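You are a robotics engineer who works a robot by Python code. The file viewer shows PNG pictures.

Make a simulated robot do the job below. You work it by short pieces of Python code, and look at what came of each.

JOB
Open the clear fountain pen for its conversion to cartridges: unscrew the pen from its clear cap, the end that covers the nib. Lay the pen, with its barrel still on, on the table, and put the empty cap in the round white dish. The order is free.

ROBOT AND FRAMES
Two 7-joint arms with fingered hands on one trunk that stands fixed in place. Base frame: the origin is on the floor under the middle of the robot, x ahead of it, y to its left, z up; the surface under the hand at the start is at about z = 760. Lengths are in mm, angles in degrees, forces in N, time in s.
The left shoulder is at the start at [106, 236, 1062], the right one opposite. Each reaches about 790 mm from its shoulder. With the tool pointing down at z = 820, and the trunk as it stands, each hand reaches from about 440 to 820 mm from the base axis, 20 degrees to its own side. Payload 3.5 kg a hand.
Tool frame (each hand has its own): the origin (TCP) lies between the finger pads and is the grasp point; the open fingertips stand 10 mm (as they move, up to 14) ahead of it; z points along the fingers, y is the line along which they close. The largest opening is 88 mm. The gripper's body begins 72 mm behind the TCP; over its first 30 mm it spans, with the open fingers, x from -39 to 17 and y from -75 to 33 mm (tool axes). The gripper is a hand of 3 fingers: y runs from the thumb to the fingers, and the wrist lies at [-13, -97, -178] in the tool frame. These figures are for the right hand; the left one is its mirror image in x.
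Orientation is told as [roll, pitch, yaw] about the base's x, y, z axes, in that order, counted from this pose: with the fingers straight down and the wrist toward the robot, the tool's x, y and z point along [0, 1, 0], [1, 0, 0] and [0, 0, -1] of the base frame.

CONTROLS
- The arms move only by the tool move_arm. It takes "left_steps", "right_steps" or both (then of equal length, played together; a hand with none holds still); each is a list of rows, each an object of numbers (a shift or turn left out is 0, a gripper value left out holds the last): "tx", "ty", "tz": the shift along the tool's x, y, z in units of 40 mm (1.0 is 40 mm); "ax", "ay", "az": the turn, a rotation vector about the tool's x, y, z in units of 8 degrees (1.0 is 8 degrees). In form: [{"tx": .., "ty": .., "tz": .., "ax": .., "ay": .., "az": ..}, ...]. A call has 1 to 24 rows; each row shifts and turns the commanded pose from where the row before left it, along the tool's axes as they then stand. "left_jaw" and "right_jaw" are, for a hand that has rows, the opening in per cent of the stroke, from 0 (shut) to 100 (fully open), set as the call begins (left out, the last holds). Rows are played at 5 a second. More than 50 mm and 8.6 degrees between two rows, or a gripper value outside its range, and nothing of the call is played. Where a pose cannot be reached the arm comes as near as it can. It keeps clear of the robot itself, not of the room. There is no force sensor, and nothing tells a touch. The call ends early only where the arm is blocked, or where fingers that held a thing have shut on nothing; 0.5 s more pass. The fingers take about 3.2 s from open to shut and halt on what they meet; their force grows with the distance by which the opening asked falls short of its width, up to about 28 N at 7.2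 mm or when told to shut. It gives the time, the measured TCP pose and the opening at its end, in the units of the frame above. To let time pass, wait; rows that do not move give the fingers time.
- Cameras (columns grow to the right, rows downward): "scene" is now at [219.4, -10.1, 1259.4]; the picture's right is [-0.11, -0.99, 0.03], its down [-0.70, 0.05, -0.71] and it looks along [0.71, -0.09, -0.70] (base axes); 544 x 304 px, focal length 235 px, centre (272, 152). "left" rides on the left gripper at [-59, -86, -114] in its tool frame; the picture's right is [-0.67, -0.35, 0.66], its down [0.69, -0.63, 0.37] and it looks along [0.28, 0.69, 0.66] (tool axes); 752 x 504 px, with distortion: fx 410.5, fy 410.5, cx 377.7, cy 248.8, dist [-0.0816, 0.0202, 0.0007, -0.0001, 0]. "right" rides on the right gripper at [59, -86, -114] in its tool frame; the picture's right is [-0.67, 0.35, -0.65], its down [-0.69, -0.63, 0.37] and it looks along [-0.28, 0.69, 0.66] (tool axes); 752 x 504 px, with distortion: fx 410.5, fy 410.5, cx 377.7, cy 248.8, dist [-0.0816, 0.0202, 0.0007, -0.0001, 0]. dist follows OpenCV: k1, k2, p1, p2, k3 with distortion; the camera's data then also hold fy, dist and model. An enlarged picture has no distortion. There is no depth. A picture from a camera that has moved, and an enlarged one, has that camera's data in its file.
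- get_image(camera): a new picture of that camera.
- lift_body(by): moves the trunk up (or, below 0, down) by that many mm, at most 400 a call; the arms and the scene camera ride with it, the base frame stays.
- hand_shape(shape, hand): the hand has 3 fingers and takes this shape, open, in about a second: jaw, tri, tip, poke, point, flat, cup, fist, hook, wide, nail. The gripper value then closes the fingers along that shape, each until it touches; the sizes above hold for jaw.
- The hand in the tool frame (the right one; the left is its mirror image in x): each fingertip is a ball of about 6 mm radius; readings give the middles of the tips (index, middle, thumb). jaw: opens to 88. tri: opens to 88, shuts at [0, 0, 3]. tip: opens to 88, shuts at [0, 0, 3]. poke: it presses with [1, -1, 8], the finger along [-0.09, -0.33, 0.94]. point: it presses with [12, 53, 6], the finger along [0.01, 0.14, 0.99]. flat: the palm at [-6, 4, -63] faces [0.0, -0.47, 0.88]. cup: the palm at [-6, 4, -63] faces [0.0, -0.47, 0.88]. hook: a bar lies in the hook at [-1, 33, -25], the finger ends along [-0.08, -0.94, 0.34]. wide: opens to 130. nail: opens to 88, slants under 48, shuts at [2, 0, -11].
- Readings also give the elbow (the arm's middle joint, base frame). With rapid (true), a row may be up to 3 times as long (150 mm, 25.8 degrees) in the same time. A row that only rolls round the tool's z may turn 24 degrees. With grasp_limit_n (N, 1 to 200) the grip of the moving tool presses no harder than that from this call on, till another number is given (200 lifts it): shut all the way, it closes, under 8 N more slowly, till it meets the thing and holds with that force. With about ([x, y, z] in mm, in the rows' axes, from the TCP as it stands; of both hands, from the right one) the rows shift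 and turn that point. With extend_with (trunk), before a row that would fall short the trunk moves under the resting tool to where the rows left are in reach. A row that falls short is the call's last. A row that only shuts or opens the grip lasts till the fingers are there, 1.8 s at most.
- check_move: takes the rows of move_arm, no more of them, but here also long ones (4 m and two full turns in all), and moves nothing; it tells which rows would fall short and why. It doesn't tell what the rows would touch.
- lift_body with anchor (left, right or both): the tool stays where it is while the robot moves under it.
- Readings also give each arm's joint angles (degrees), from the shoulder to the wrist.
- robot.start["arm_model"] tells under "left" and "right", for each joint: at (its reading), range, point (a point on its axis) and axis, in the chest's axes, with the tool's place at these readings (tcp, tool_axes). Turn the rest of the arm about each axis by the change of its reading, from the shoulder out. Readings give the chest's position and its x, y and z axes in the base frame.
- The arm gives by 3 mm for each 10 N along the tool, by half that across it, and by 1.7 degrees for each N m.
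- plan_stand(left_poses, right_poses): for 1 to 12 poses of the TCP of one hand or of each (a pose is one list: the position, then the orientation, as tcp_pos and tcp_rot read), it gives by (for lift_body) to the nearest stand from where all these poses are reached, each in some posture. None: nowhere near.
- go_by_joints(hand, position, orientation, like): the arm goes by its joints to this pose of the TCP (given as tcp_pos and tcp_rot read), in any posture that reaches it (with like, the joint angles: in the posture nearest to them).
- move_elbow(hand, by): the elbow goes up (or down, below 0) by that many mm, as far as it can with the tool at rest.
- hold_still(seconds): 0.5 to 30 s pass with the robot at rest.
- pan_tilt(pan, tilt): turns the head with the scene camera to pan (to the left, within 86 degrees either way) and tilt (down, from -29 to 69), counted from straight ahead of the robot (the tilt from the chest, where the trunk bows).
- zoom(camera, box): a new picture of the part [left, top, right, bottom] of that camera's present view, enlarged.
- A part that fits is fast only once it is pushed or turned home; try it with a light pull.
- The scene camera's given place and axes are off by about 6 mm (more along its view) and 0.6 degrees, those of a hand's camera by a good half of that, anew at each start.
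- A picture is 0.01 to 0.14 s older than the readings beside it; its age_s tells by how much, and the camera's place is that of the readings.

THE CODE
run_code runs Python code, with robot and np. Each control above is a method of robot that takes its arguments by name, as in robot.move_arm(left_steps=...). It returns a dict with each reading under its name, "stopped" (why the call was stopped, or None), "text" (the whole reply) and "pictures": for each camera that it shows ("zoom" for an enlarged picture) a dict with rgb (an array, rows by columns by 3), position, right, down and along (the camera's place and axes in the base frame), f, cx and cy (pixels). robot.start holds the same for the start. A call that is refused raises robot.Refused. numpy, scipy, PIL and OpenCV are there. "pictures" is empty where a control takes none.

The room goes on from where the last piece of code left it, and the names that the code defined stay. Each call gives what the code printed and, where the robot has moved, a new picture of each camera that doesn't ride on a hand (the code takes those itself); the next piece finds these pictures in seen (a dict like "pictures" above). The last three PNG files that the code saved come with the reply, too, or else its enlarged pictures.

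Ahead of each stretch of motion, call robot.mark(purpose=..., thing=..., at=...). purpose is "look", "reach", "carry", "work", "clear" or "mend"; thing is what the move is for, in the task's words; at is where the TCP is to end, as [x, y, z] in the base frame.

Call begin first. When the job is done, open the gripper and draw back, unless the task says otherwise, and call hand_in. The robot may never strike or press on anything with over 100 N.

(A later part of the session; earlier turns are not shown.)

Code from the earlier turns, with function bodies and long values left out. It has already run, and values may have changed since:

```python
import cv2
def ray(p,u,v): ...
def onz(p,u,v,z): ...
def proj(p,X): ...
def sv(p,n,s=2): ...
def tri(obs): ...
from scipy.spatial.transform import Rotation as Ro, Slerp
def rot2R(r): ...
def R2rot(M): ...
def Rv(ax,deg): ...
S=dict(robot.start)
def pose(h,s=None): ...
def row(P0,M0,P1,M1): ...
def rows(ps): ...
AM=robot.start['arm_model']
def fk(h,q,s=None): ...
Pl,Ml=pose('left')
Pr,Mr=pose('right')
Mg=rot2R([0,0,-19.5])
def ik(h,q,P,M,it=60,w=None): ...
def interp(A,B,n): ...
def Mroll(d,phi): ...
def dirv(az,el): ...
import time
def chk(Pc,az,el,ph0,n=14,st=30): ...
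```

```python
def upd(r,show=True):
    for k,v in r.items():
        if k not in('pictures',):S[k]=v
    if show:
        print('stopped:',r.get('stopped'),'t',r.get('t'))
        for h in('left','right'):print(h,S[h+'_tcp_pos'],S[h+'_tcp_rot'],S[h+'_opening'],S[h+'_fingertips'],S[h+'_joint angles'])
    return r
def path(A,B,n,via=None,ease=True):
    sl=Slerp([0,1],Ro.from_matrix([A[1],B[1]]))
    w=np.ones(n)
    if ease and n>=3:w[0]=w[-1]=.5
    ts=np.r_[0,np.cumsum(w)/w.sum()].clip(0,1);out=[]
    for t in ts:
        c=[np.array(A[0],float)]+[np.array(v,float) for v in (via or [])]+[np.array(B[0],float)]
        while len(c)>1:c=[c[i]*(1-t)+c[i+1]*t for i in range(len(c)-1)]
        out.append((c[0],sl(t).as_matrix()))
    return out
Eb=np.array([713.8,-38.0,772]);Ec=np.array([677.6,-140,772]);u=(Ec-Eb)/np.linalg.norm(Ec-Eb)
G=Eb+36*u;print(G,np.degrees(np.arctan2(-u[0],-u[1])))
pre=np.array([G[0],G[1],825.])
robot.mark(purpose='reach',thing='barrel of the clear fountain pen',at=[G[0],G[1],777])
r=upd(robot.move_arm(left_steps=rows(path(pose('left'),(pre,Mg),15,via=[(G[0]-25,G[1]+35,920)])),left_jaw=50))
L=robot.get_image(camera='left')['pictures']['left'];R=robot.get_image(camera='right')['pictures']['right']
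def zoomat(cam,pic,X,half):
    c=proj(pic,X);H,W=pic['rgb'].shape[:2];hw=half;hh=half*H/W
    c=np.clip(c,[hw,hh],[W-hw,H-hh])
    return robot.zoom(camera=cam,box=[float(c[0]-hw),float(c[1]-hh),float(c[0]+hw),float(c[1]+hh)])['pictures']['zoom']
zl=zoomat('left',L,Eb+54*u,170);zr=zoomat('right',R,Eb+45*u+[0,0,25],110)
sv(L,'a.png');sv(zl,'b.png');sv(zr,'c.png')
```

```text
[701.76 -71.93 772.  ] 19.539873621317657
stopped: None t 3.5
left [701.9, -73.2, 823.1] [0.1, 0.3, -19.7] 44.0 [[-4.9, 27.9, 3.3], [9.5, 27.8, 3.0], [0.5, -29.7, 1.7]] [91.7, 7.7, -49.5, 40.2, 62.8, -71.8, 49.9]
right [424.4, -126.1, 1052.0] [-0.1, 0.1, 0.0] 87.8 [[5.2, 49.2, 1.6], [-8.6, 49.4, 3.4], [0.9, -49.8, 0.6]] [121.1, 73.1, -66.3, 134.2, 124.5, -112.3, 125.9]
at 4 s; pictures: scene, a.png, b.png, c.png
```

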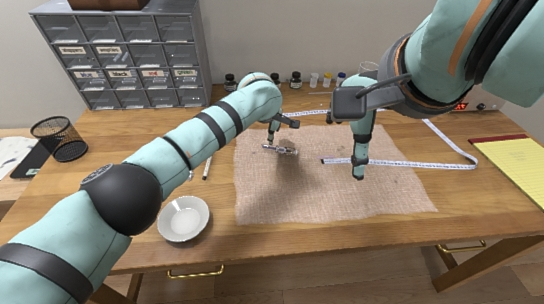

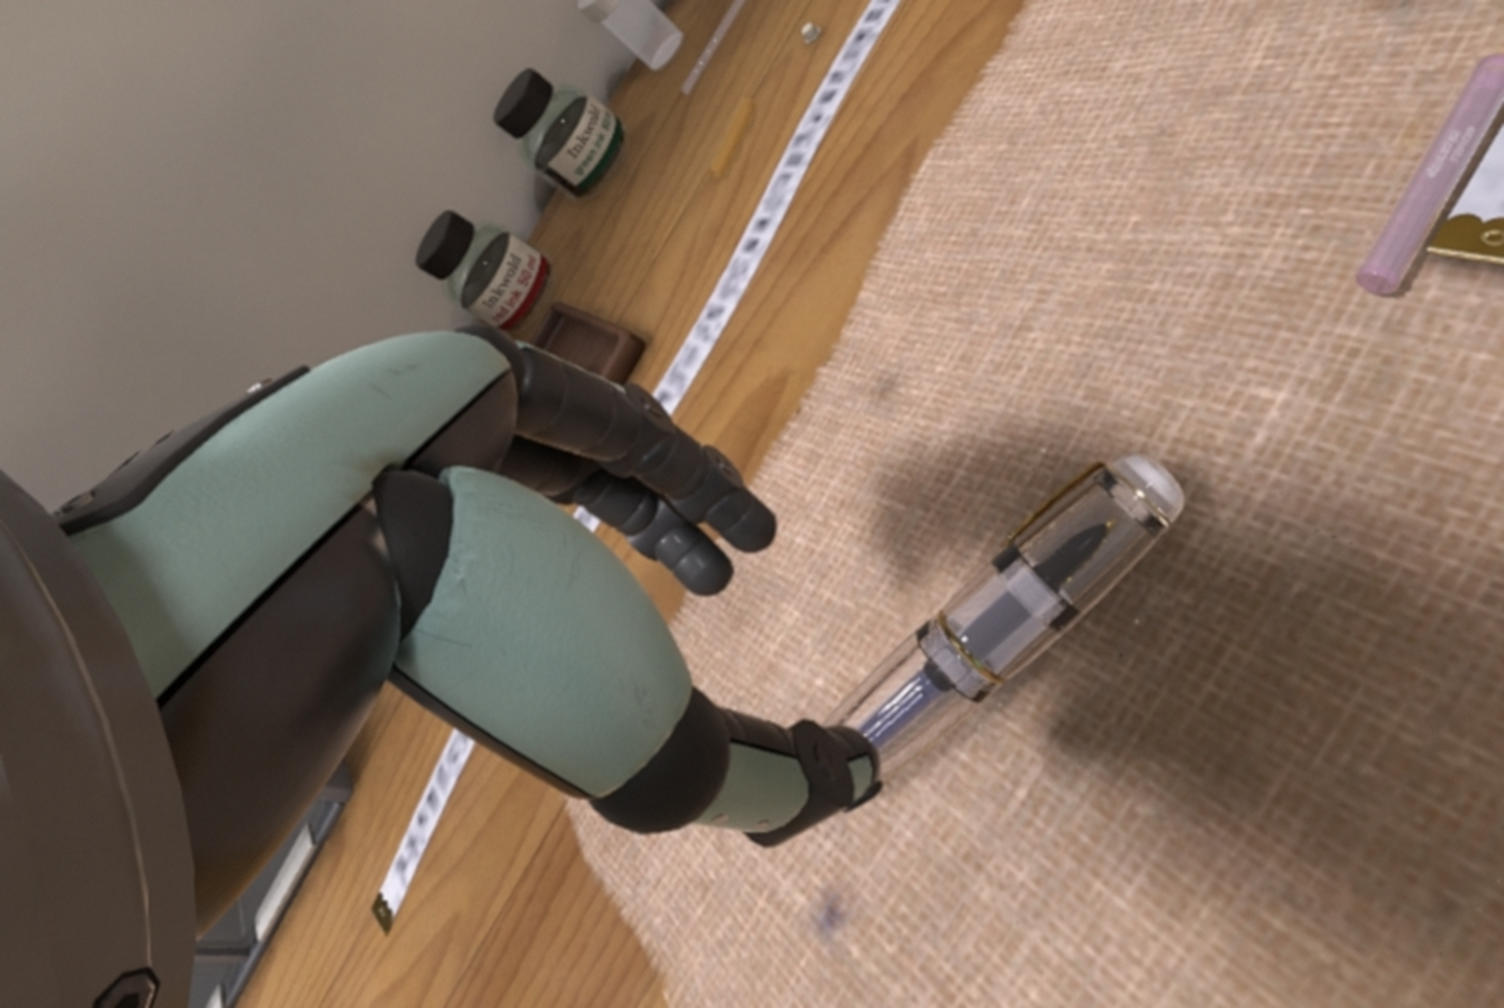

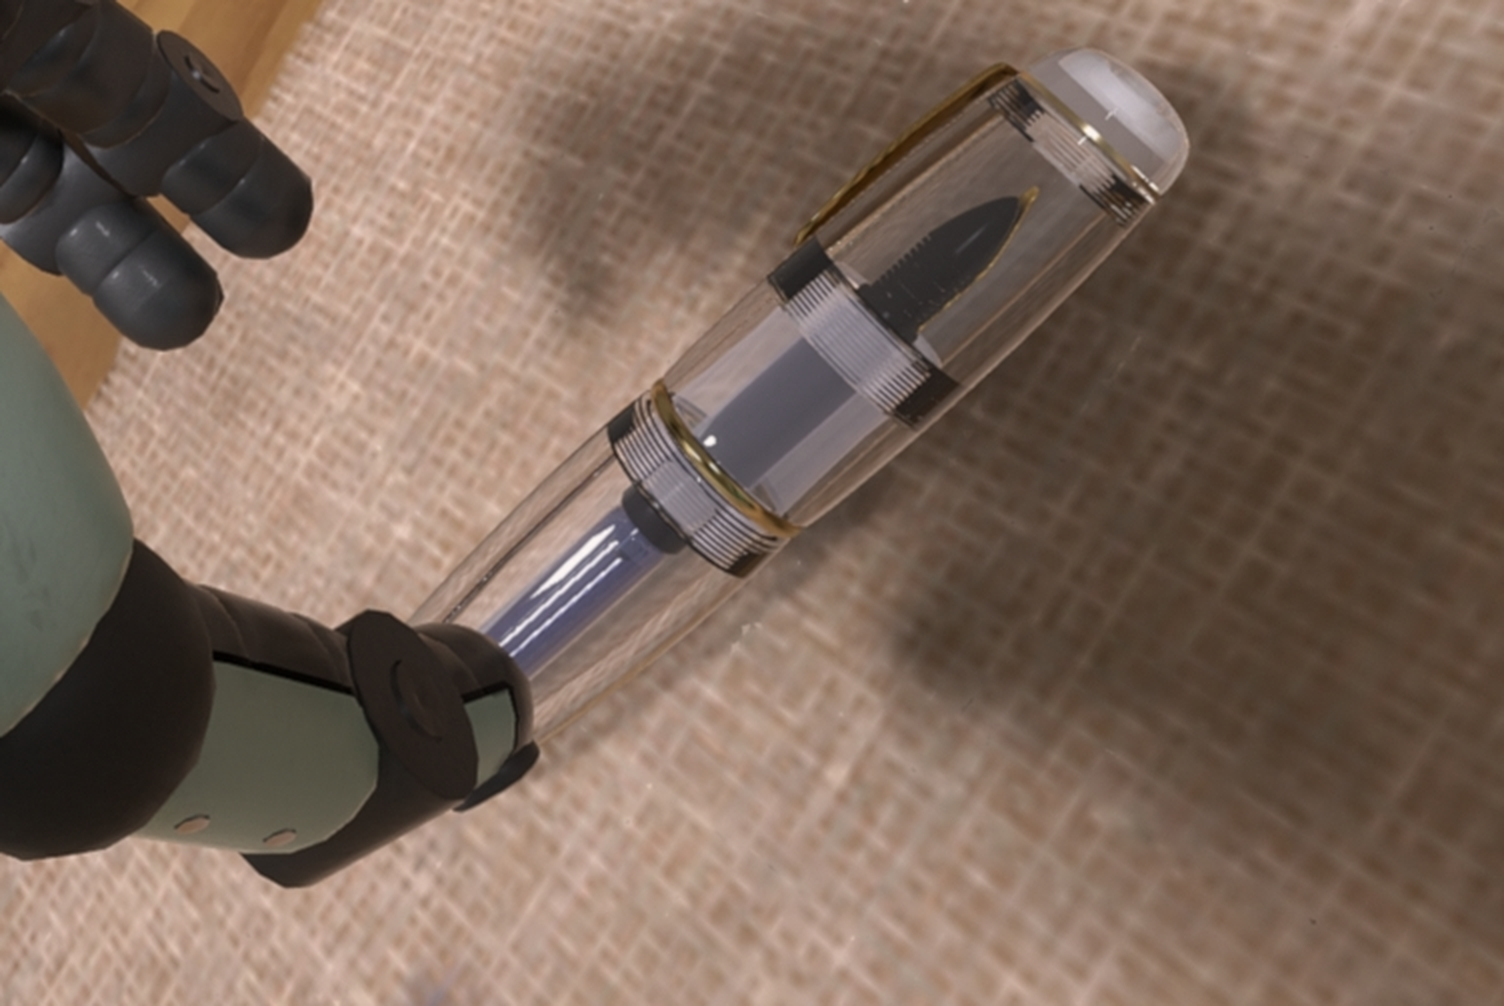

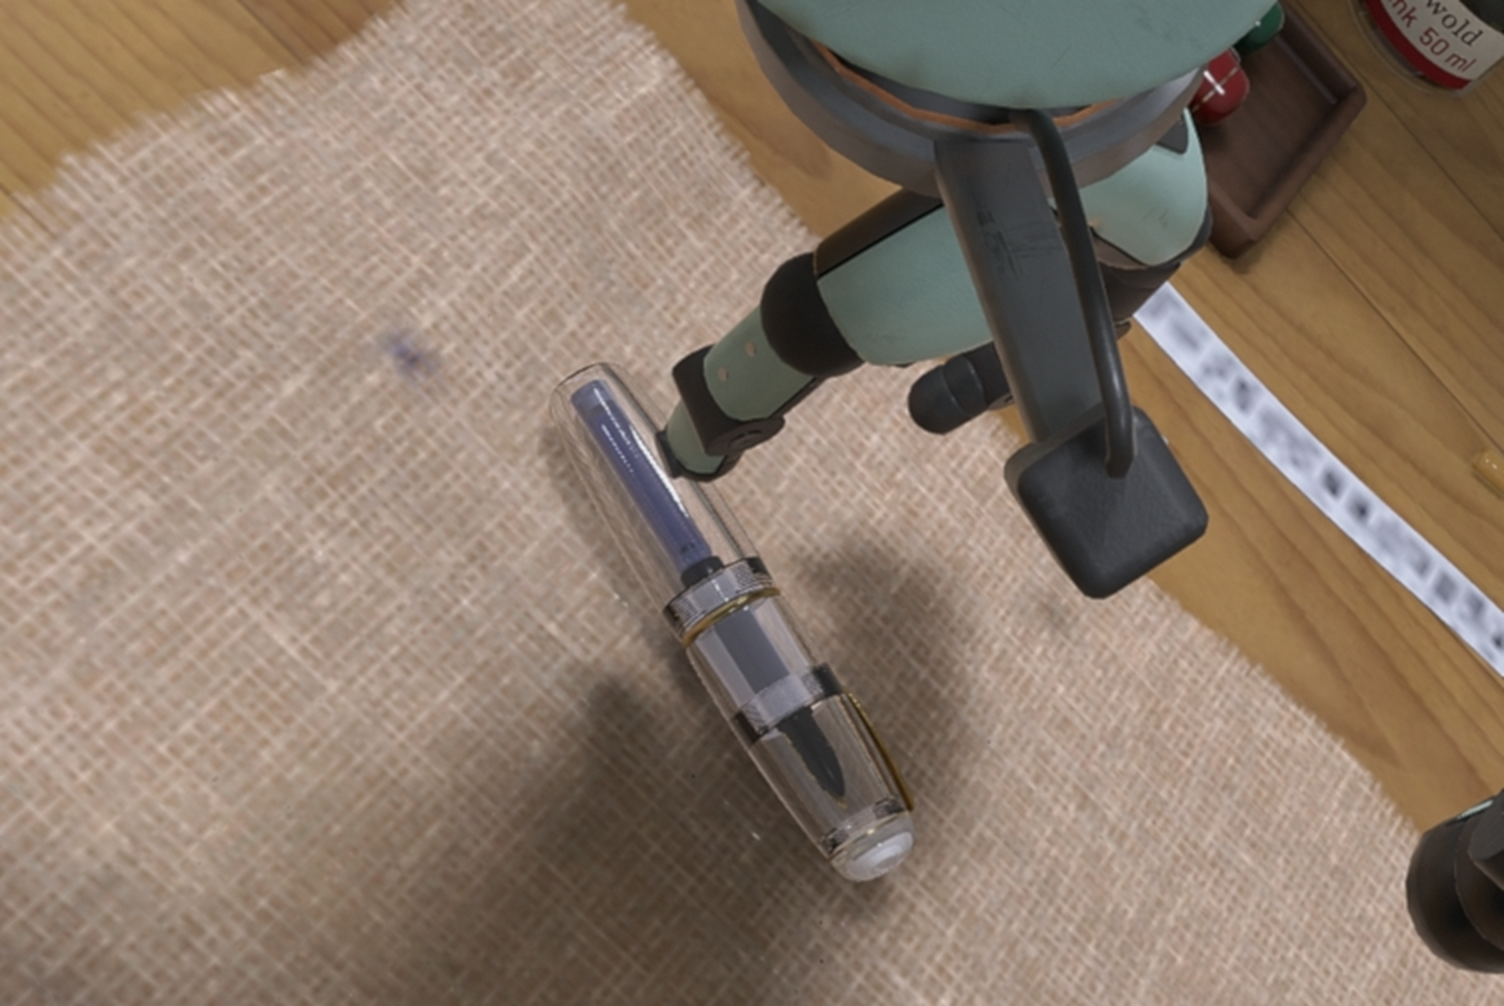

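```python
def tips(h):
    P,M=pose(h);return [P+M@np.array(t) for t in S[h+'_fingertips']]
print('tips in zl',[proj(zl,t)*2 for t in tips('left')]);print('tips in zr',[proj(zr,t)*2 for t in tips('left')])
def trir(rs):
    A=np.zeros((3,3));b=np.zeros(3)
    for o,d,w in rs:
        M=(np.eye(3)-np.outer(d,d))*w;A+=M;b+=M@o
    X=np.linalg.solve(A,b)
    return X,[round(float(np.linalg.norm(np.cross(X-o,d))),1) for o,d,w in rs]
oL=Pl+Ml@np.array([-59,-86,-114.])
def old(X): d=np.array(X)-oL;return oL,d/np.linalg.norm(d),1
print('spot',trir([old([695.77,-15.6,764.03]),(*ray(L,830/2,912/2),3),(*ray(zr,405/2,355/2),1)]))
print('nipple',trir([old([701.19,-74.19,773.19]),(*ray(zl,638/2,547/2),3),(*ray(zr,688/2,548/2),1)]))
print('tape',trir([old([854.59,135.22,768.31]),(*ray(L,383/2,915/2),1)]))
for zz in (769,771,773):
    a,b,c,d_=[onz(zl,x/2,y/2,zz) for x,y in [(657,384),(800,530),(1018,72),(1160,198)]]
    print(zz,(a+b)/2,(c+d_)/2,onz(zl,638/2,547/2,zz))
o,d1=ray(zl,657/2,384/2);o,d2=ray(zl,800/2,530/2);dm=(d1+d2)/np.linalg.norm(d1+d2)
X=o+dm*(772-o[2])/dm[2];print('ring',X,'diam',np.linalg.norm(d1-d2)*np.linalg.norm(X-o))
o,d1=ray(zl,1018/2,72/2);o,d2=ray(zl,1160/2,198/2);dm=(d1+d2)/np.linalg.norm(d1+d2)
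X=o+dm*(772-o[2])/dm[2];print('top ring',X,'diam',np.linalg.norm(d1-d2)*np.linalg.norm(X-o))
print(S['left_elbow'],S['chest position'])
```

```text
tips in zl [array([254.45, 232.9 ]), array([157.71, 327.7 ]), array([452.18, 777.35])]
tips in zr [array([932.25, 406.2 ]), array([892.48, 337.72]), array([690.45, 443.19])]
spot (array([700.16, -17.4 , 758.  ]), [1.0, 0.4, 2.0])
nipple (array([703.89, -77.1 , 768.55]), [0.9, 0.9, 2.1])
tape (array([867.1 , 135.27, 758.14]), [0.5, 0.5])
769 [699.8 -91.6 769. ] [ 684.46 -138.06  769.  ] [702.86 -77.89 769.  ]
771 [698.62 -91.72 771.  ] [ 683.46 -137.63  771.  ] [701.64 -78.18 771.  ]
773 [697.44 -91.84 773.  ] [ 682.46 -137.2   773.  ] [700.42 -78.47 773.  ]
ring [697.69 -91.71 772.  ] diam 20.400235061100272
top ring [ 682.72 -137.33  772.  ] diam 17.50781271583833
[393.7, 156.0, 998.2] [49.5, -1.5, 1061.2]
at 4 s; pictures: none, as the robot has not moved
```

```python
G=np.array([704.3,-73.0,772.5]);Mg=rot2R([0,0,-19.0])
robot.mark(purpose='reach',thing='barrel of the clear fountain pen',at=G.tolist())
r=upd(robot.move_arm(left_steps=rows(path(pose('left'),(G,Mg),5)),left_jaw=38))
L2=robot.get_image(camera='left')['pictures']['left'];R=robot.get_image(camera='right')['pictures']['right']
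zl1=zl
zl=zoomat('left',L2,Eb+54*u,200);zr=zoomat('right',R,Eb+45*u,80)
sv(zl,'b.png');sv(zr,'c.png')
print('tips in zl',[proj(zl,t)*2 for t in tips('left')]);print('tips in zr',[proj(zr,t)*2 for t in tips('left')])
```

```text
stopped: None t 5.2
left [704.5, -74.5, 771.5] [-0.3, -0.2, -19.0] 33.7 [[-5.2, 21.9, 3.2], [9.4, 22.7, 2.3], [-0.2, -23.4, 2.7]] [89.6, 3.5, -51.1, 31.2, 58.8, -61.6, 45.3]
right [424.4, -126.1, 1051.9] [-0.1, 0.1, 0.0] 87.8 [[5.2, 49.2, 1.6], [-8.6, 49.4, 3.4], [0.9, -49.8, 0.6]] [121.1, 73.0, -66.3, 134.2, 124.4, -112.3, 125.9]
tips in zl [array([591.48, 402.66]), array([499.31, 478.8 ]), array([727.86, 770.01])]
tips in zr [array([873.83, 461.64]), array([826.54, 368.8 ]), array([612.61, 514.58])]
at 5 s; pictures: scene, b.png, c.png
```

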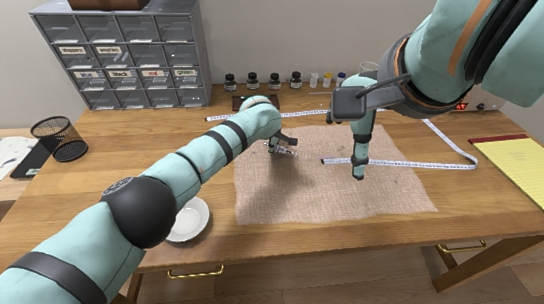

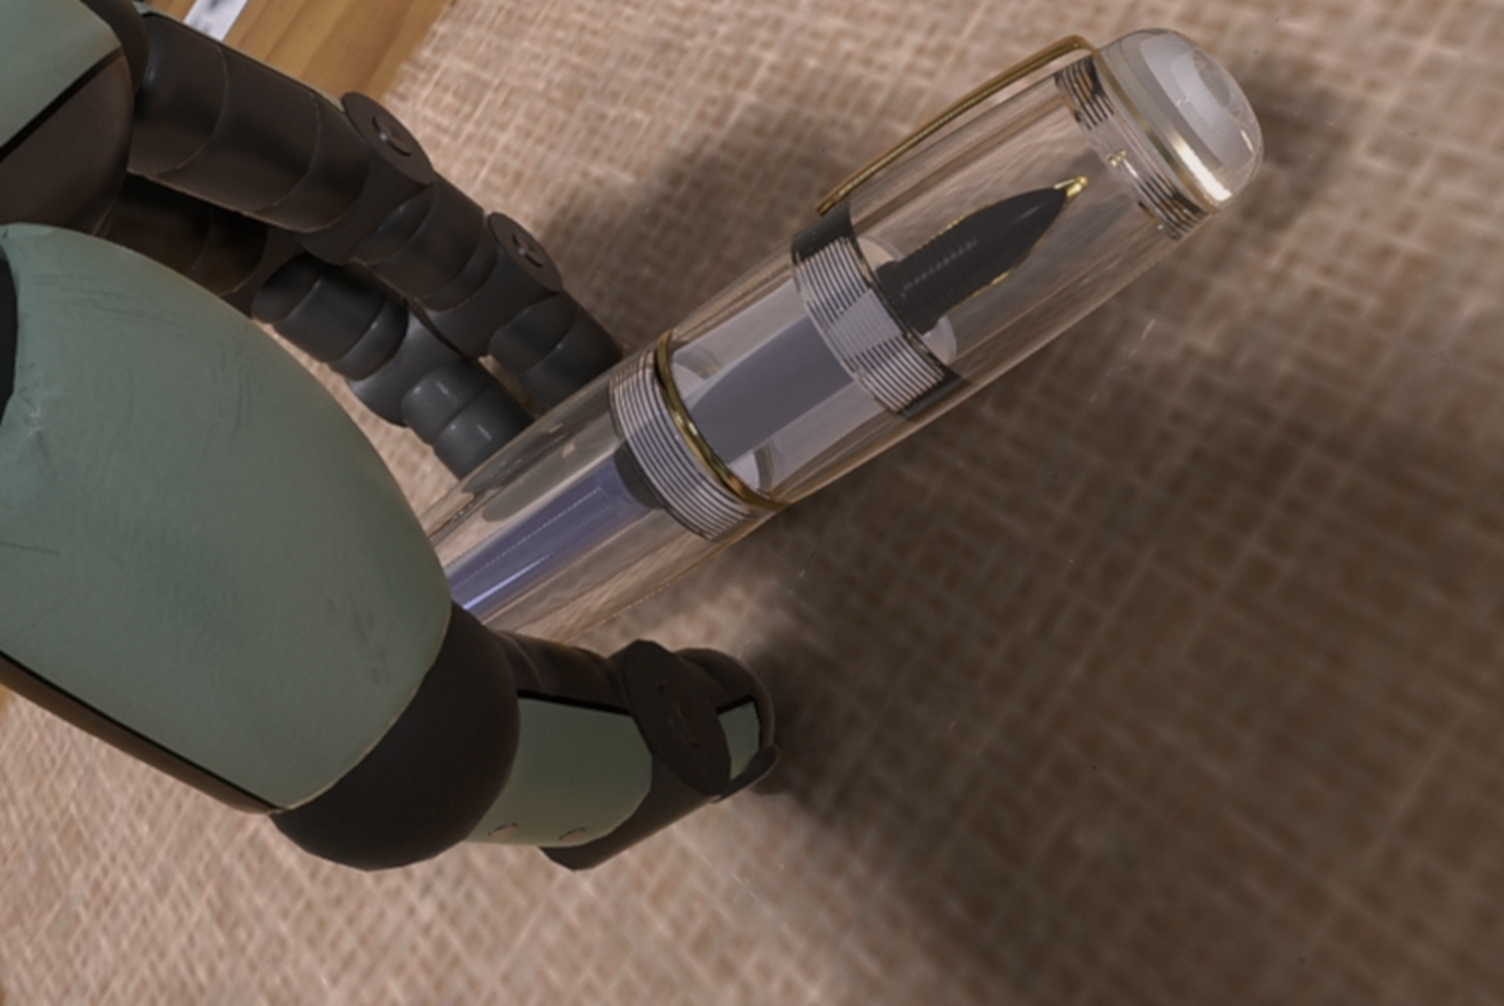

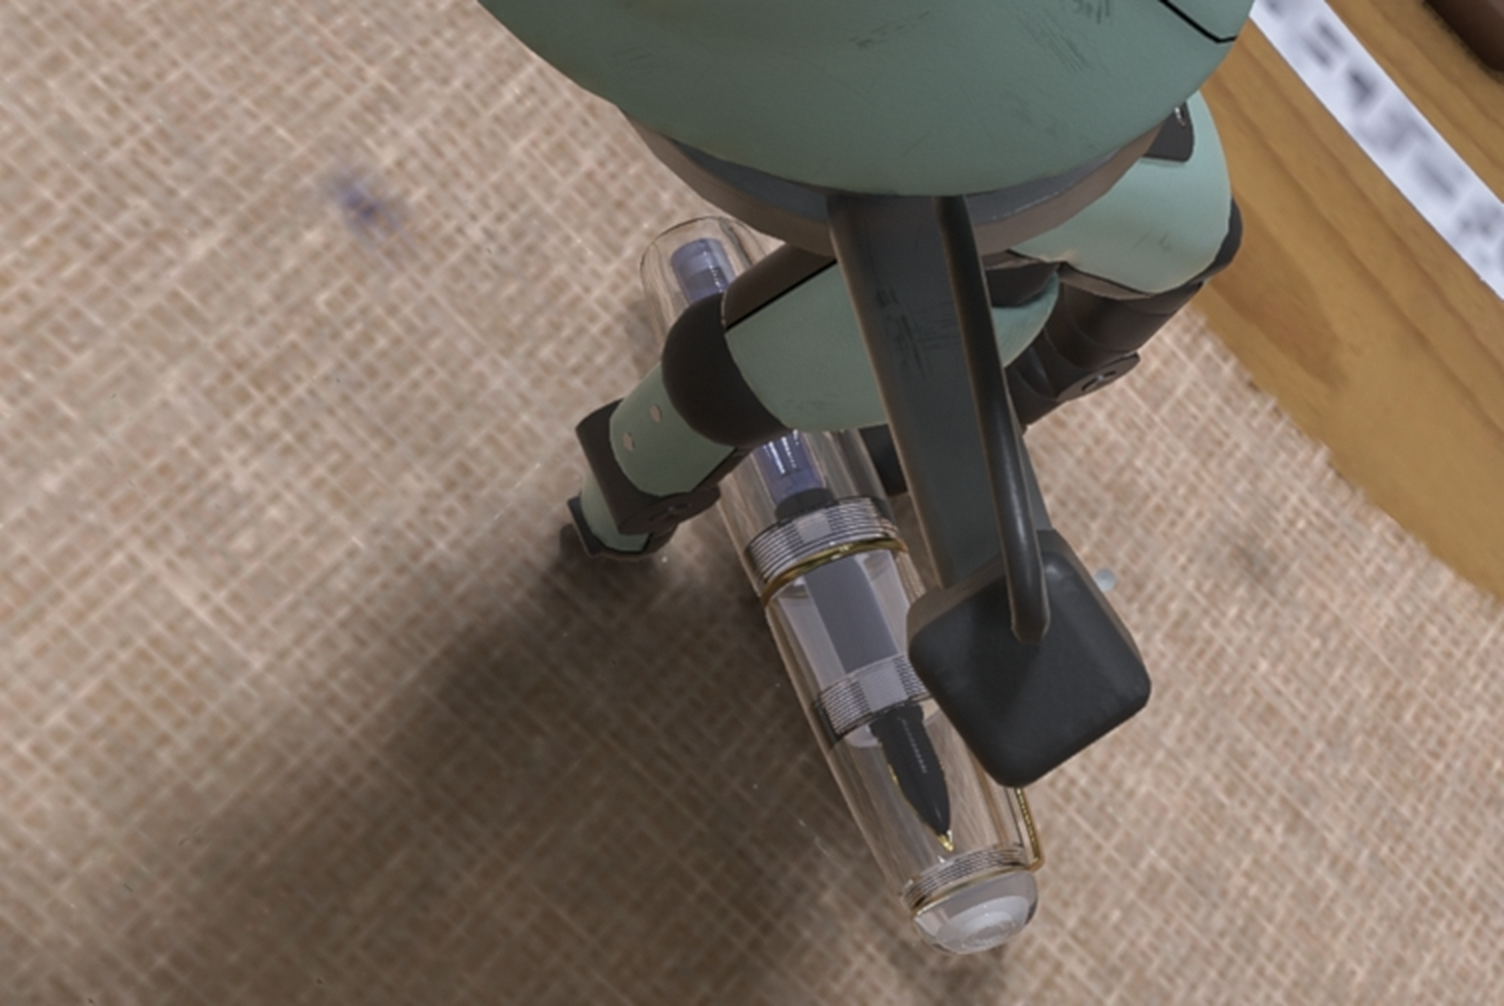

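```python
def ortho(pic,x0,x1,y0,y1,z,s=4):
    xs=np.arange(x1,x0,-1/s);ys=np.arange(y1,y0,-1/s);X,Y=np.meshgrid(xs,ys,indexing='ij')
    uv=proj(pic,np.stack([X,Y,np.full_like(X,z)],-1))
    return cv2.remap(pic['rgb'],uv[0].astype('f4'),uv[1].astype('f4'),cv2.INTER_CUBIC)
def ncc(a,b):
    f=lambda a:(lambda g:cv2.GaussianBlur(g,(0,0),1.5)-cv2.GaussianBlur(g,(0,0),8))(np.log(a.mean(2)+5).astype('f4'))
    a,b=f(a),f(b);m=cv2.matchTemplate(a,b[24:-24,24:-24],cv2.TM_CCOEFF_NORMED);_,v,_,l=cv2.minMaxLoc(m);return round(v,2),((l[1]-24)/4,(l[0]-24)/4)
for box in [(735,775,-190,-150),(640,680,-190,-155),(750,790,-140,-100)]:
    print([(z,ncc(ortho(L,*box,z),ortho(L2,*box,z))) for z in(755,758,761,764,767,770)])
def ringc(pic,a,b,D):
    o,d1=ray(pic,a[0]/2,a[1]/2);o,d2=ray(pic,b[0]/2,b[1]/2);dm=(d1+d2)/np.linalg.norm(d1+d2)
    return o+dm*D/np.linalg.norm(d1-d2)
P,M=pose('left')
for a,b,D in [((667,332),(787,507),20.4),((1093,48),(1222,212),17.5)]:
    X=ringc(zl,a,b,D);print(X,M.T@(X-P))
print([onz(zr,x/2,y/2,772) for x,y in[(690,228),(836,578),(985,925)]])
sv(L2,'a.png')
zs=robot.zoom(camera='scene',box=[250,130,310,170])['pictures']['zoom'];sv(zs,'b.png',2.5)
```

```text
[(755, (0.92, (4.5, -1.0))), (758, (0.93, (3.5, -0.75))), (761, (0.96, (2.75, -0.25))), (764, (0.96, (1.75, 0.25))), (767, (0.95, (0.75, 0.75))), (770, (0.94, (-0.5, 1.25)))]
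[(755, (0.94, (2.25, -1.25))), (758, (0.95, (2.0, -1.0))), (761, (0.96, (1.5, -0.5))), (764, (0.99, (1.25, 0.0))), (767, (0.98, (0.75, 0.5))), (770, (0.99, (0.5, 1.0)))]
[(755, (0.87, (4.75, 0.25))), (758, (0.91, (3.75, 0.25))), (761, (0.94, (2.75, 0.5))), (764, (0.95, (1.75, 0.5))), (767, (0.95, (0.5, 0.75))), (770, (0.96, (-0.75, 0.75)))]
[698.64 -94.47 776.13] [-20.81   0.98  -4.52]
[ 675.8  -135.65  775.26] [-67.19  -7.22  -3.44]
[array([726.78, -46.8 , 772.  ]), array([699.33, -93.5 , 772.  ]), array([ 673.24, -139.25,  772.  ])]
at 5 s; pictures: a.png, b.png
```

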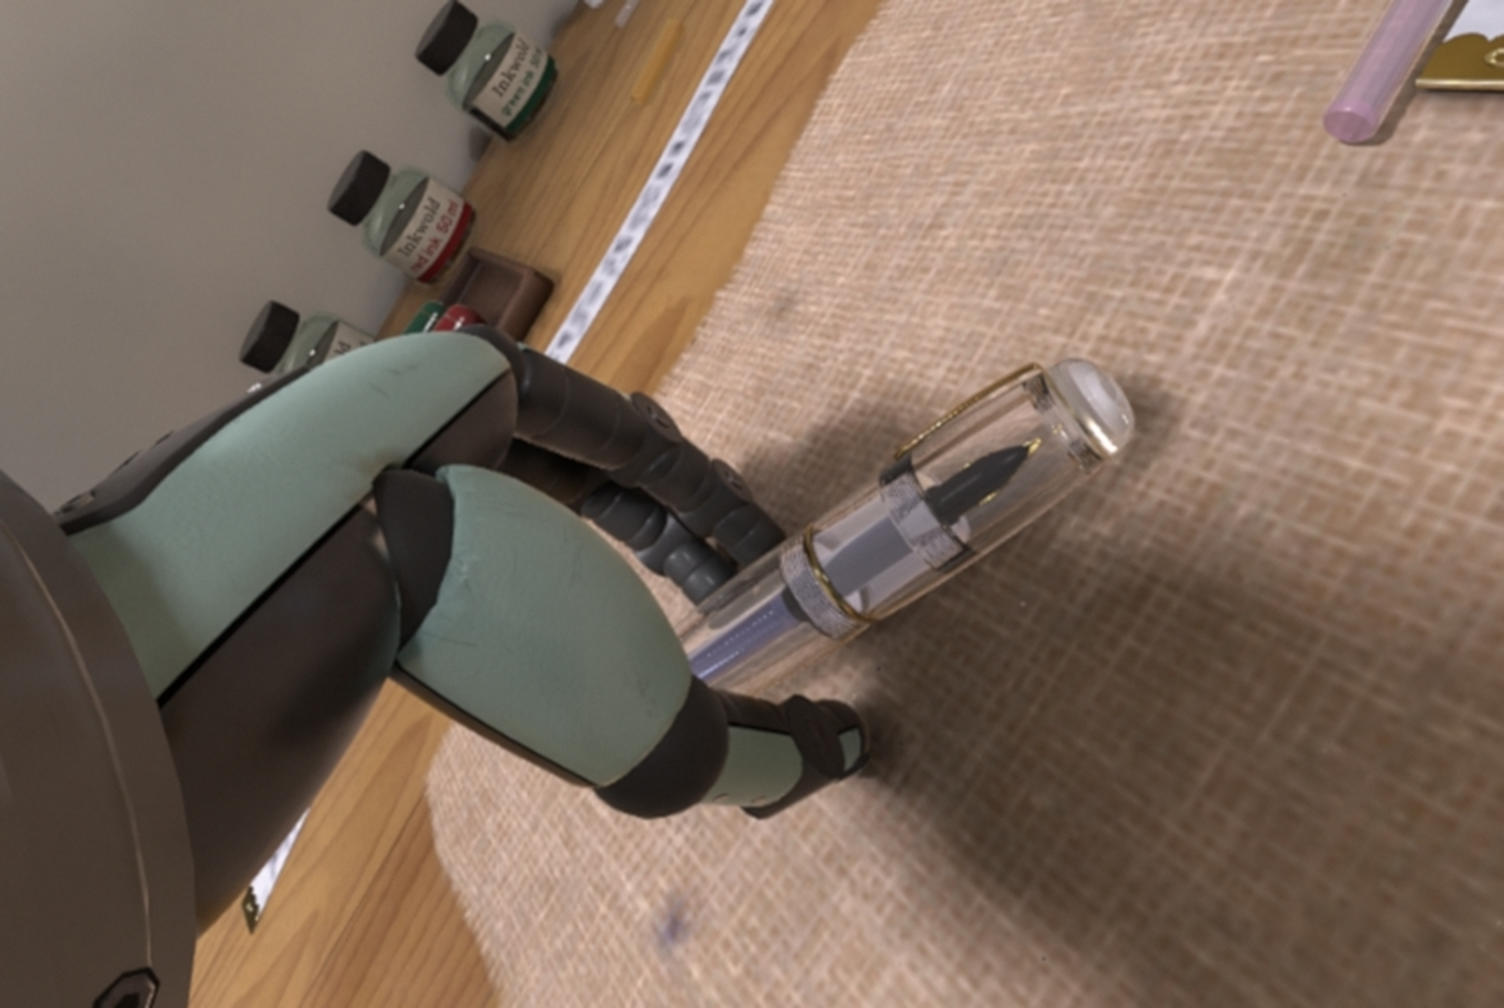

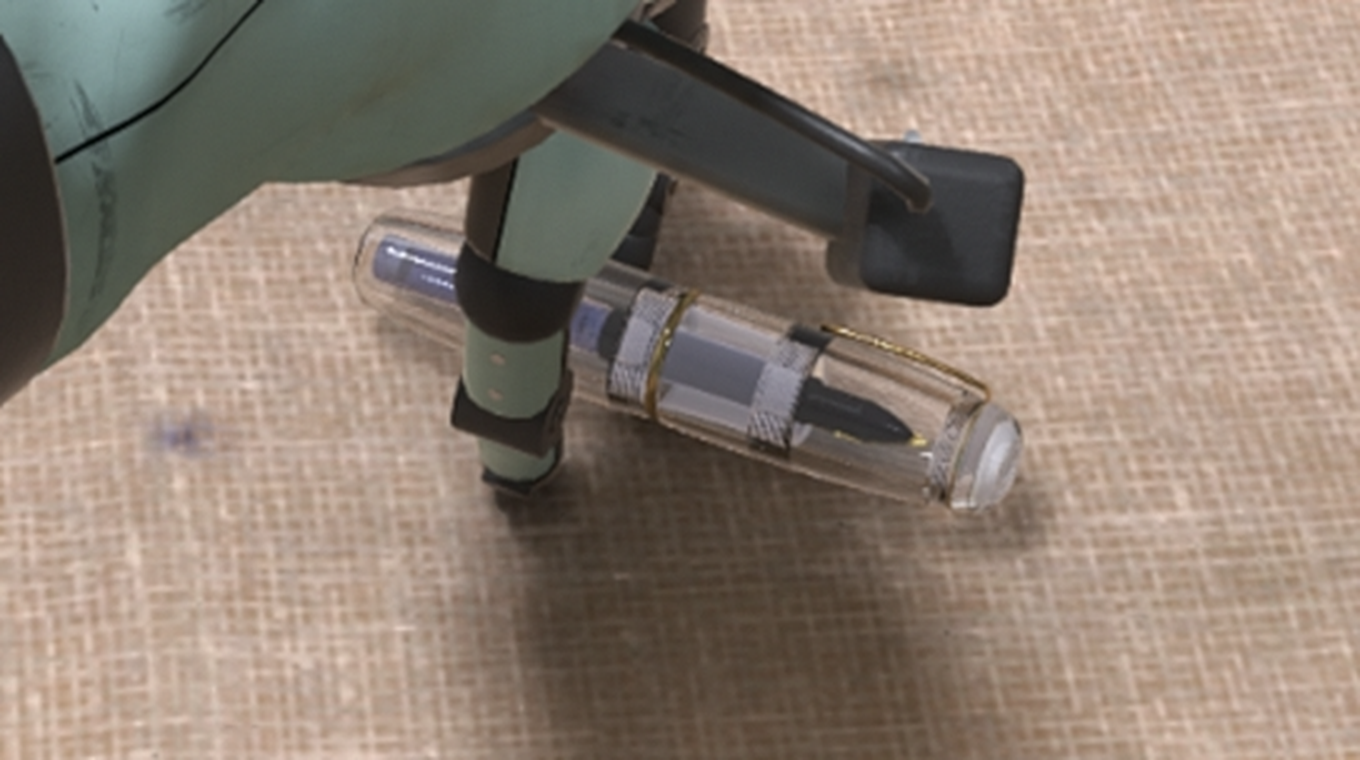

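```python
P,M=pose('left');G2=P+M@np.array([0,4.5,-1.0])
robot.mark(purpose='reach',thing='barrel of the clear fountain pen',at=G2.tolist())
r=upd(robot.move_arm(left_steps=rows(path((P,M),(G2,rot2R([0,0,-25])),2))+[{}]*3,left_jaw=0))
L3=robot.get_image(camera='left')['pictures']['left']
zl=zoomat('left',L3,Eb+54*u,200);sv(zl,'b.png')
zs=robot.zoom(camera='scene',box=[250,130,310,170])['pictures']['zoom'];sv(zs,'c.png',2.5)
print('tips in zl',[proj(zl,t)*2 for t in tips('left')])
```

```text
stopped: None t 6.7
left [709.6, -78.0, 772.2] [0.3, -0.1, -24.8] 15.1 [[-2.5, 12.7, 3.2], [8.4, 13.5, 2.6], [-1.4, -14.5, 2.4]] [91.9, 1.2, -48.8, 23.3, 62.9, -57.2, 31.5]
right [424.4, -126.3, 1051.9] [-0.1, 0.1, 0.0] 87.8 [[5.2, 49.2, 1.6], [-8.6, 49.4, 3.4], [0.9, -49.8, 0.6]] [121.1, 73.1, -66.3, 134.2, 124.5, -112.3, 125.9]
tips in zl [array([585.86, 437.94]), array([513.95, 494.8 ]), array([676.82, 642.34])]
at 7 s; pictures: scene, b.png, c.png
```

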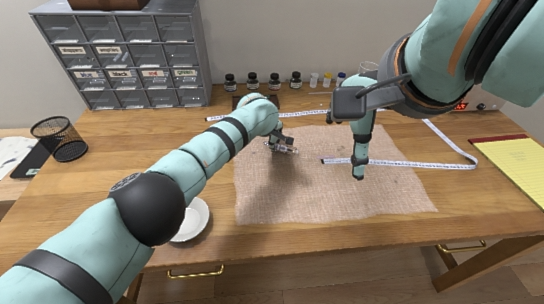

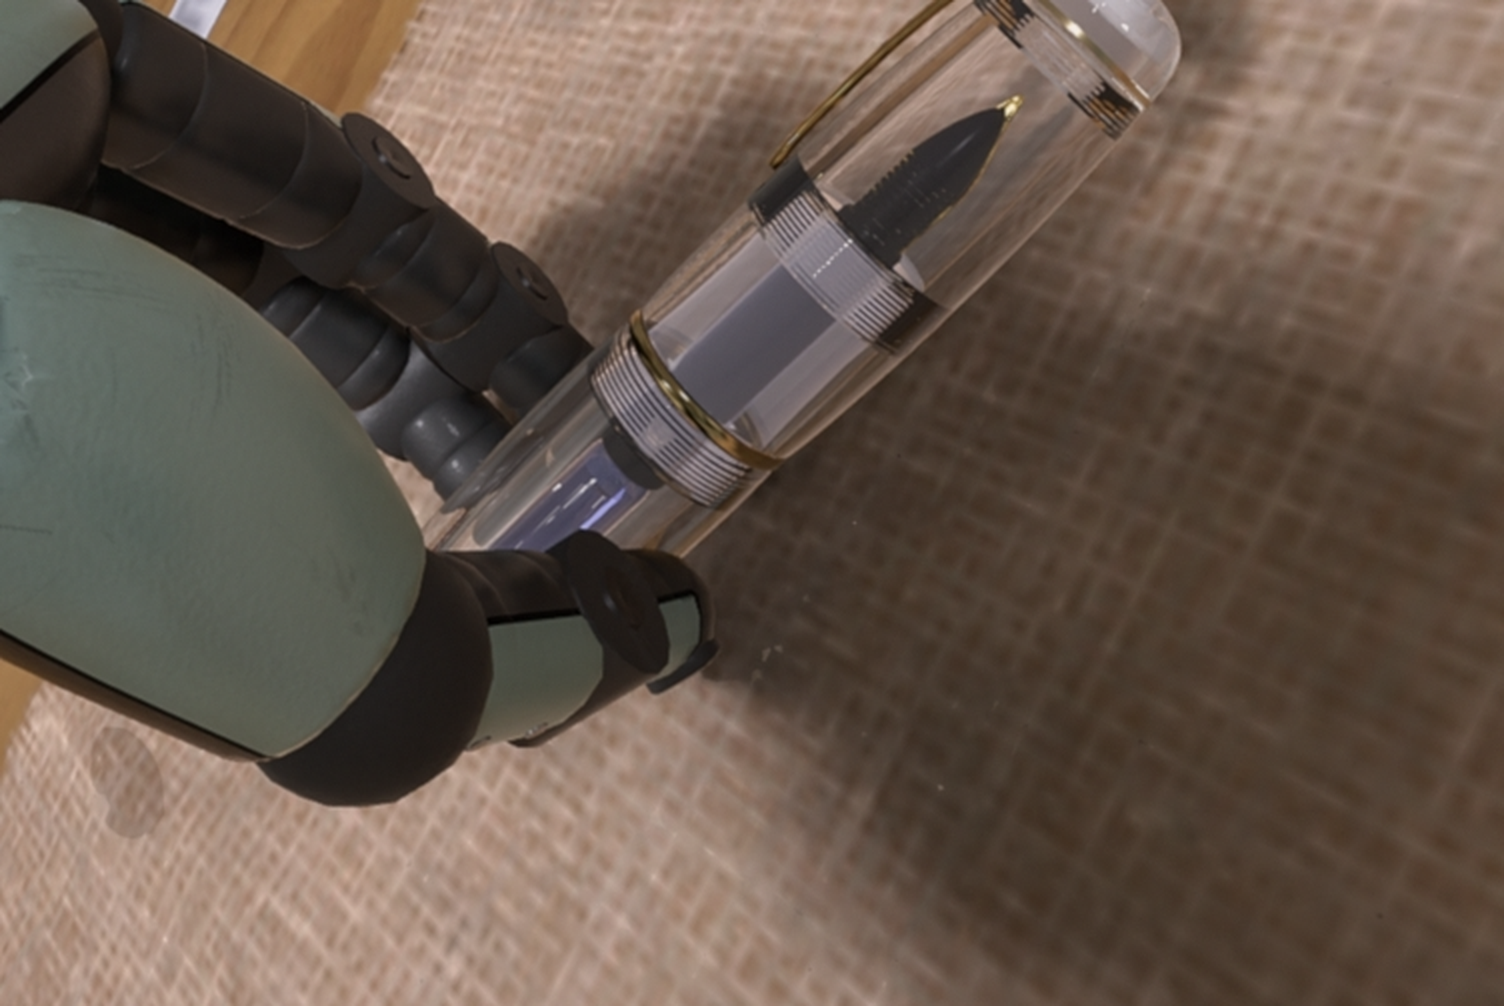

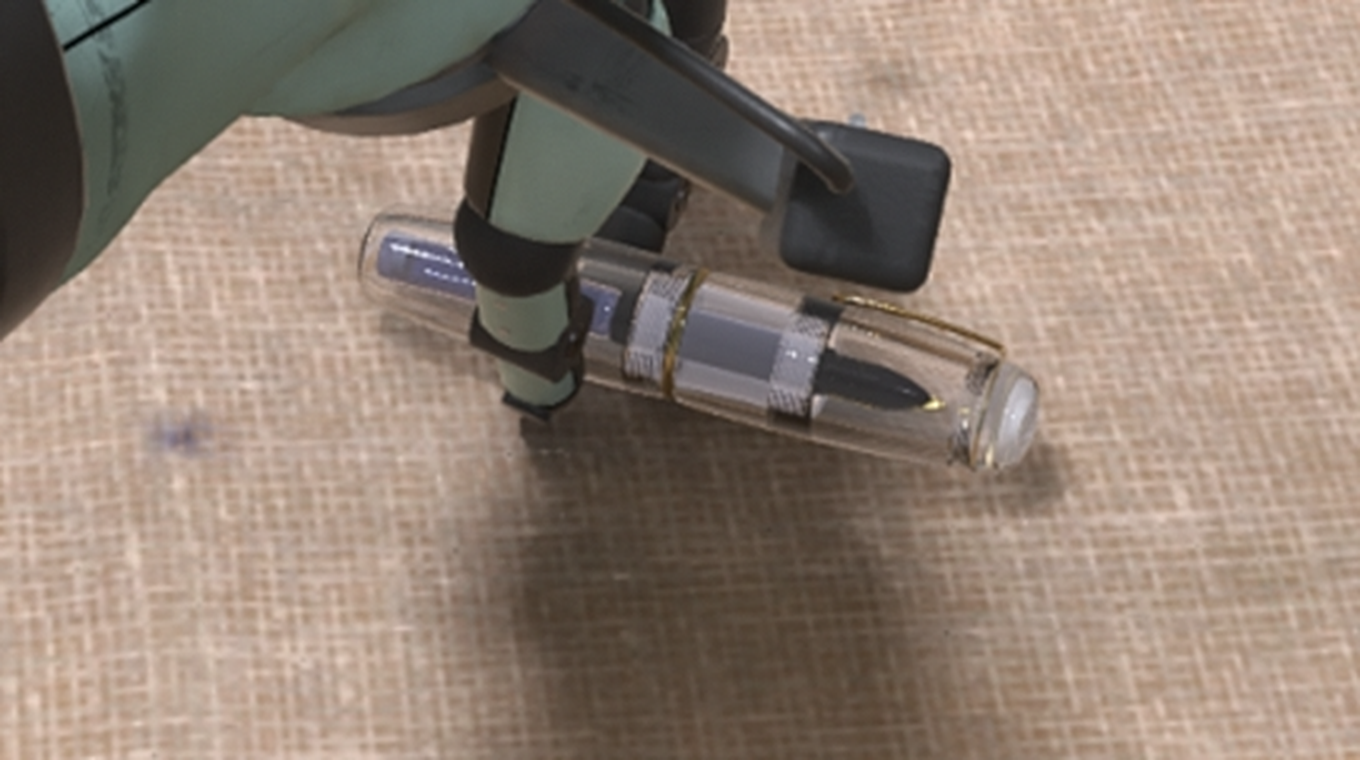

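```python
Ppick,Mpick=pose('left')
def Mleft(d,pitch):
    z=-np.array([0,0,1.])+d*d[2];z/=np.linalg.norm(z)
    return Rv(d,-pitch)@np.array([d,np.cross(z,d),z]).T
def chk2(Pc,az,el,ph0,pitch=35,n=13):
    Pc=np.array(Pc,float);d=dirv(az,el);H=(Pc+62*d,Mleft(d,pitch))
    ps=[pose('right'),(Pc-50*d,Mroll(d,ph0))]+[(Pc,Mroll(d,ph0-30*i)) for i in range(n+1)]
    r=robot.check_move(right_steps=rows(ps),left_steps=rows([pose('left')]+[H]*(len(ps)-1)))
    print(Pc,az,el,ph0,'|',r['text'].split('\n')[0][:400])
    q=S['left_joint angles']
    for P_,M_ in interp(pose('left'),H,12):q,e=ik('left',q,P_,M_)
    print(' left',q.round(0),round(e,3))
    q=S['right_joint angles']
    for P_,M_ in interp(pose('right'),ps[2],12):q,e=ik('right',q,P_,M_)
    for ph in range(0,391,15):
        q,e=ik('right',q,Pc,Mroll(d,ph0-ph))
        if ph%60==0:print('  ',ph0-ph,q.round(0),round(e,3),fk('right',q)[2][3].round(0))
chk2((570,-60,975),12,22,15);chk2((560,-60,975),10,28,15);chk2((570,-60,975),15,30,15)
```

```text
[570. -60. 975.] 12 22 15 | every row is in reach
 left [ 61.  30. -38. 119.  31. -90.  99.] 0.0
   15 [ 72.  65. -51. 121.  58. -53. 149.] 0.0 [ 315. -452. 1020.]
   -45 [ 54.  59. -42. 111.   1.  -3. 111.] 0.0 [ 285. -455.  948.]
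   -105 [ 59.  48. -35.  85. -33.  59.  60.] 0.0 [ 319. -407.  927.]
   -165 [ 78.  45. -45.  66. -62. 102.   3.] 0.0 [ 371. -368.  995.]
   -225 [ 89.  51. -53.  77. -86. 103. -35.] 0.0 [ 376. -376. 1054.]
   -285 [  89.   61.  -56.  104. -111.   80.  -48.] 0.0 [ 351. -416. 1071.]
   -345 [  77.   68.  -58.  121. -151.   49.  -53.] 0.0 [ 316. -455. 1044.]
[560. -60. 975.] 10 28 15 | every row is in reach
 left [ 57.  27. -37. 121.  27. -90. 104.] 0.0
   15 [ 76.  67. -53. 122.  65. -58. 145.] 0.0 [ 319. -452. 1038.]
   -45 [ 62.  66. -49. 113.  16.  -4. 101.] 0.0 [ 291. -467.  989.]
   -105 [ 67.  56. -49.  87. -22.  57.  57.] 0.0 [ 327. -428.  978.]
   -165 [ 84.  49. -56.  68. -56. 101.   4.] 0.0 [ 375. -374. 1028.]
   -225 [ 96.  53. -64.  77. -82. 104. -35.] 0.0 [ 379. -371. 1086.]
   -285 [  98.   62.  -66.  104. -107.   81.  -49.] 0.0 [ 353. -409. 1107.]
   -345 [  88.   71.  -68.  122. -146.   49.  -54.] 0.0 [ 319. -453. 1083.]
[570. -60. 975.] 15 30 15 | every row is in reach
 left [ 57.  29. -35. 118.  30. -79.  97.] 0.0
   15 [ 80.  65. -56. 122.  63. -65. 153.] 0.0 [ 329. -442. 1046.]
   -45 [ 64.  66. -51. 115.   9. -12. 113.] 0.0 [ 295. -464.  995.]
   -105 [ 64.  56. -44.  90. -29.  50.  66.] 0.0 [ 321. -429.  967.]
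   -165 [ 83.  50. -52.  70. -59.  96.  11.] 0.0 [ 372. -378. 1022.]
   -225 [ 96.  52. -63.  77. -84. 103. -29.] 0.0 [ 380. -369. 1085.]
   -285 [ 100.   61.  -67.  103. -110.   83.  -44.] 0.0 [ 358. -400. 1112.]
   -345 [  93.   69.  -72.  122. -150.   56.  -50.] 0.0 [ 328. -442. 1096.]
at 7 s; pictures: scene
```

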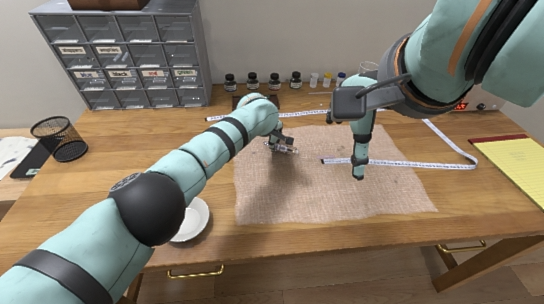

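```python
Pc=np.array([570,-60,975.]);d=dirv(12,25);H=(Pc+62*d,Mleft(d,35))
sph=np.array([[5,45,0,12],[0,-45,0,12],[0,45,-35,20],[0,-35,-40,20],[-8,10,-75,35],[-10,-35,-95,40],[-13,-65,-135,48],[-13,-97,-178,50],[62,-92,-120,28]],float)
def spheres(h,P,M):
    c=sph[:,:3]*([-1,1,1] if h=='left' else [1,1,1]);return P+c@M.T,sph[:,3]
def gap(A,B,pen=True):
    a,ra=spheres('left',*A);b,rb=spheres('right',*B)
    if pen:a=np.vstack([a,A[0]-67*A[1][:,0]]);ra=np.r_[ra,11]
    return (np.linalg.norm(a[:,None]-b[None],axis=2)-ra[:,None]-rb[None]).min()
A=pose('left');n=18
pl=path(A,(A[0]+[-4,1,22],A[1]),2,ease=False)
pl[1]=(A[0]+[-1,0,8],A[1])
pl+=path(pl[-1],H,n-2,via=[pl[-1][0]+[-30,15,100]])[1:]
pr=path(pose('right'),(Pc-55*d,Mroll(d,15)),n,via=[(470,-190,1060),Pc-125*d])
g=[round(gap(a,b)) for a,b in zip(pl,pr)];print(g)
c=robot.check_move(left_steps=rows(pl),right_steps=rows(pr));print(c['text'])
if min(g)>25 and 'every row' in c['text']:
    robot.mark(purpose='carry',thing='clear fountain pen, to the other hand for unscrewing',at=H[0].tolist())
    r=upd(robot.move_arm(left_steps=rows(pl),right_steps=rows(pr),right_jaw=48))
    def look(hl=220,hr=220,hs=50):
        global L,R,zl,zr,zs,sc
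        P,M=pose('left');X=P-42*M[:,0]
        L=robot.get_image(camera='left')['pictures']['left'];R=robot.get_image(camera='right')['pictures']['right'];sc=robot.get_image(camera='scene')['pictures']['scene']
        zl=zoomat('left',L,X,hl);zr=zoomat('right',R,X,hr);zs=zoomat('scene',sc,X,hs)
        sv(zl,'a.png');sv(zr,'b.png');sv(zs,'c.png')
    look(220,150,50)
```

```text
[148, 143, 135, 131, 123, 111, 100, 92, 87, 85, 86, 75, 66, 61, 59, 58, 48, 44, 44]
every row is in reach
left fingertips at the last pose, as now bent (base frame): [[591.0, -7.0, 960.0], [594.0, 6.0, 954.0], [568.0, -4.0, 945.0]]
right fingertips at the last pose, as now bent (base frame): [[607.0, -119.0, 991.0], [603.0, -123.0, 978.0], [514.0, -91.0, 1010.0]]
stopped: None t 11.6
left [578.2, -0.2, 952.9] [-29.5, -31.2, 4.4] 13.5 [[-4.8, 13.6, 2.9], [9.7, 13.4, 3.0], [-0.2, -14.1, 1.6]] [59.8, 30.2, -36.9, 120.8, 31.4, -89.6, 100.8]
right [559.2, -106.1, 996.9] [64.3, 13.3, -18.4] 41.8 [[4.4, 27.5, 3.2], [-9.5, 27.3, 3.9], [-0.3, -27.6, 1.8]] [74.9, 77.8, -51.5, 125.1, 66.9, -48.5, 143.5]
at 12 s; pictures: scene, a.png, b.png, c.png
```

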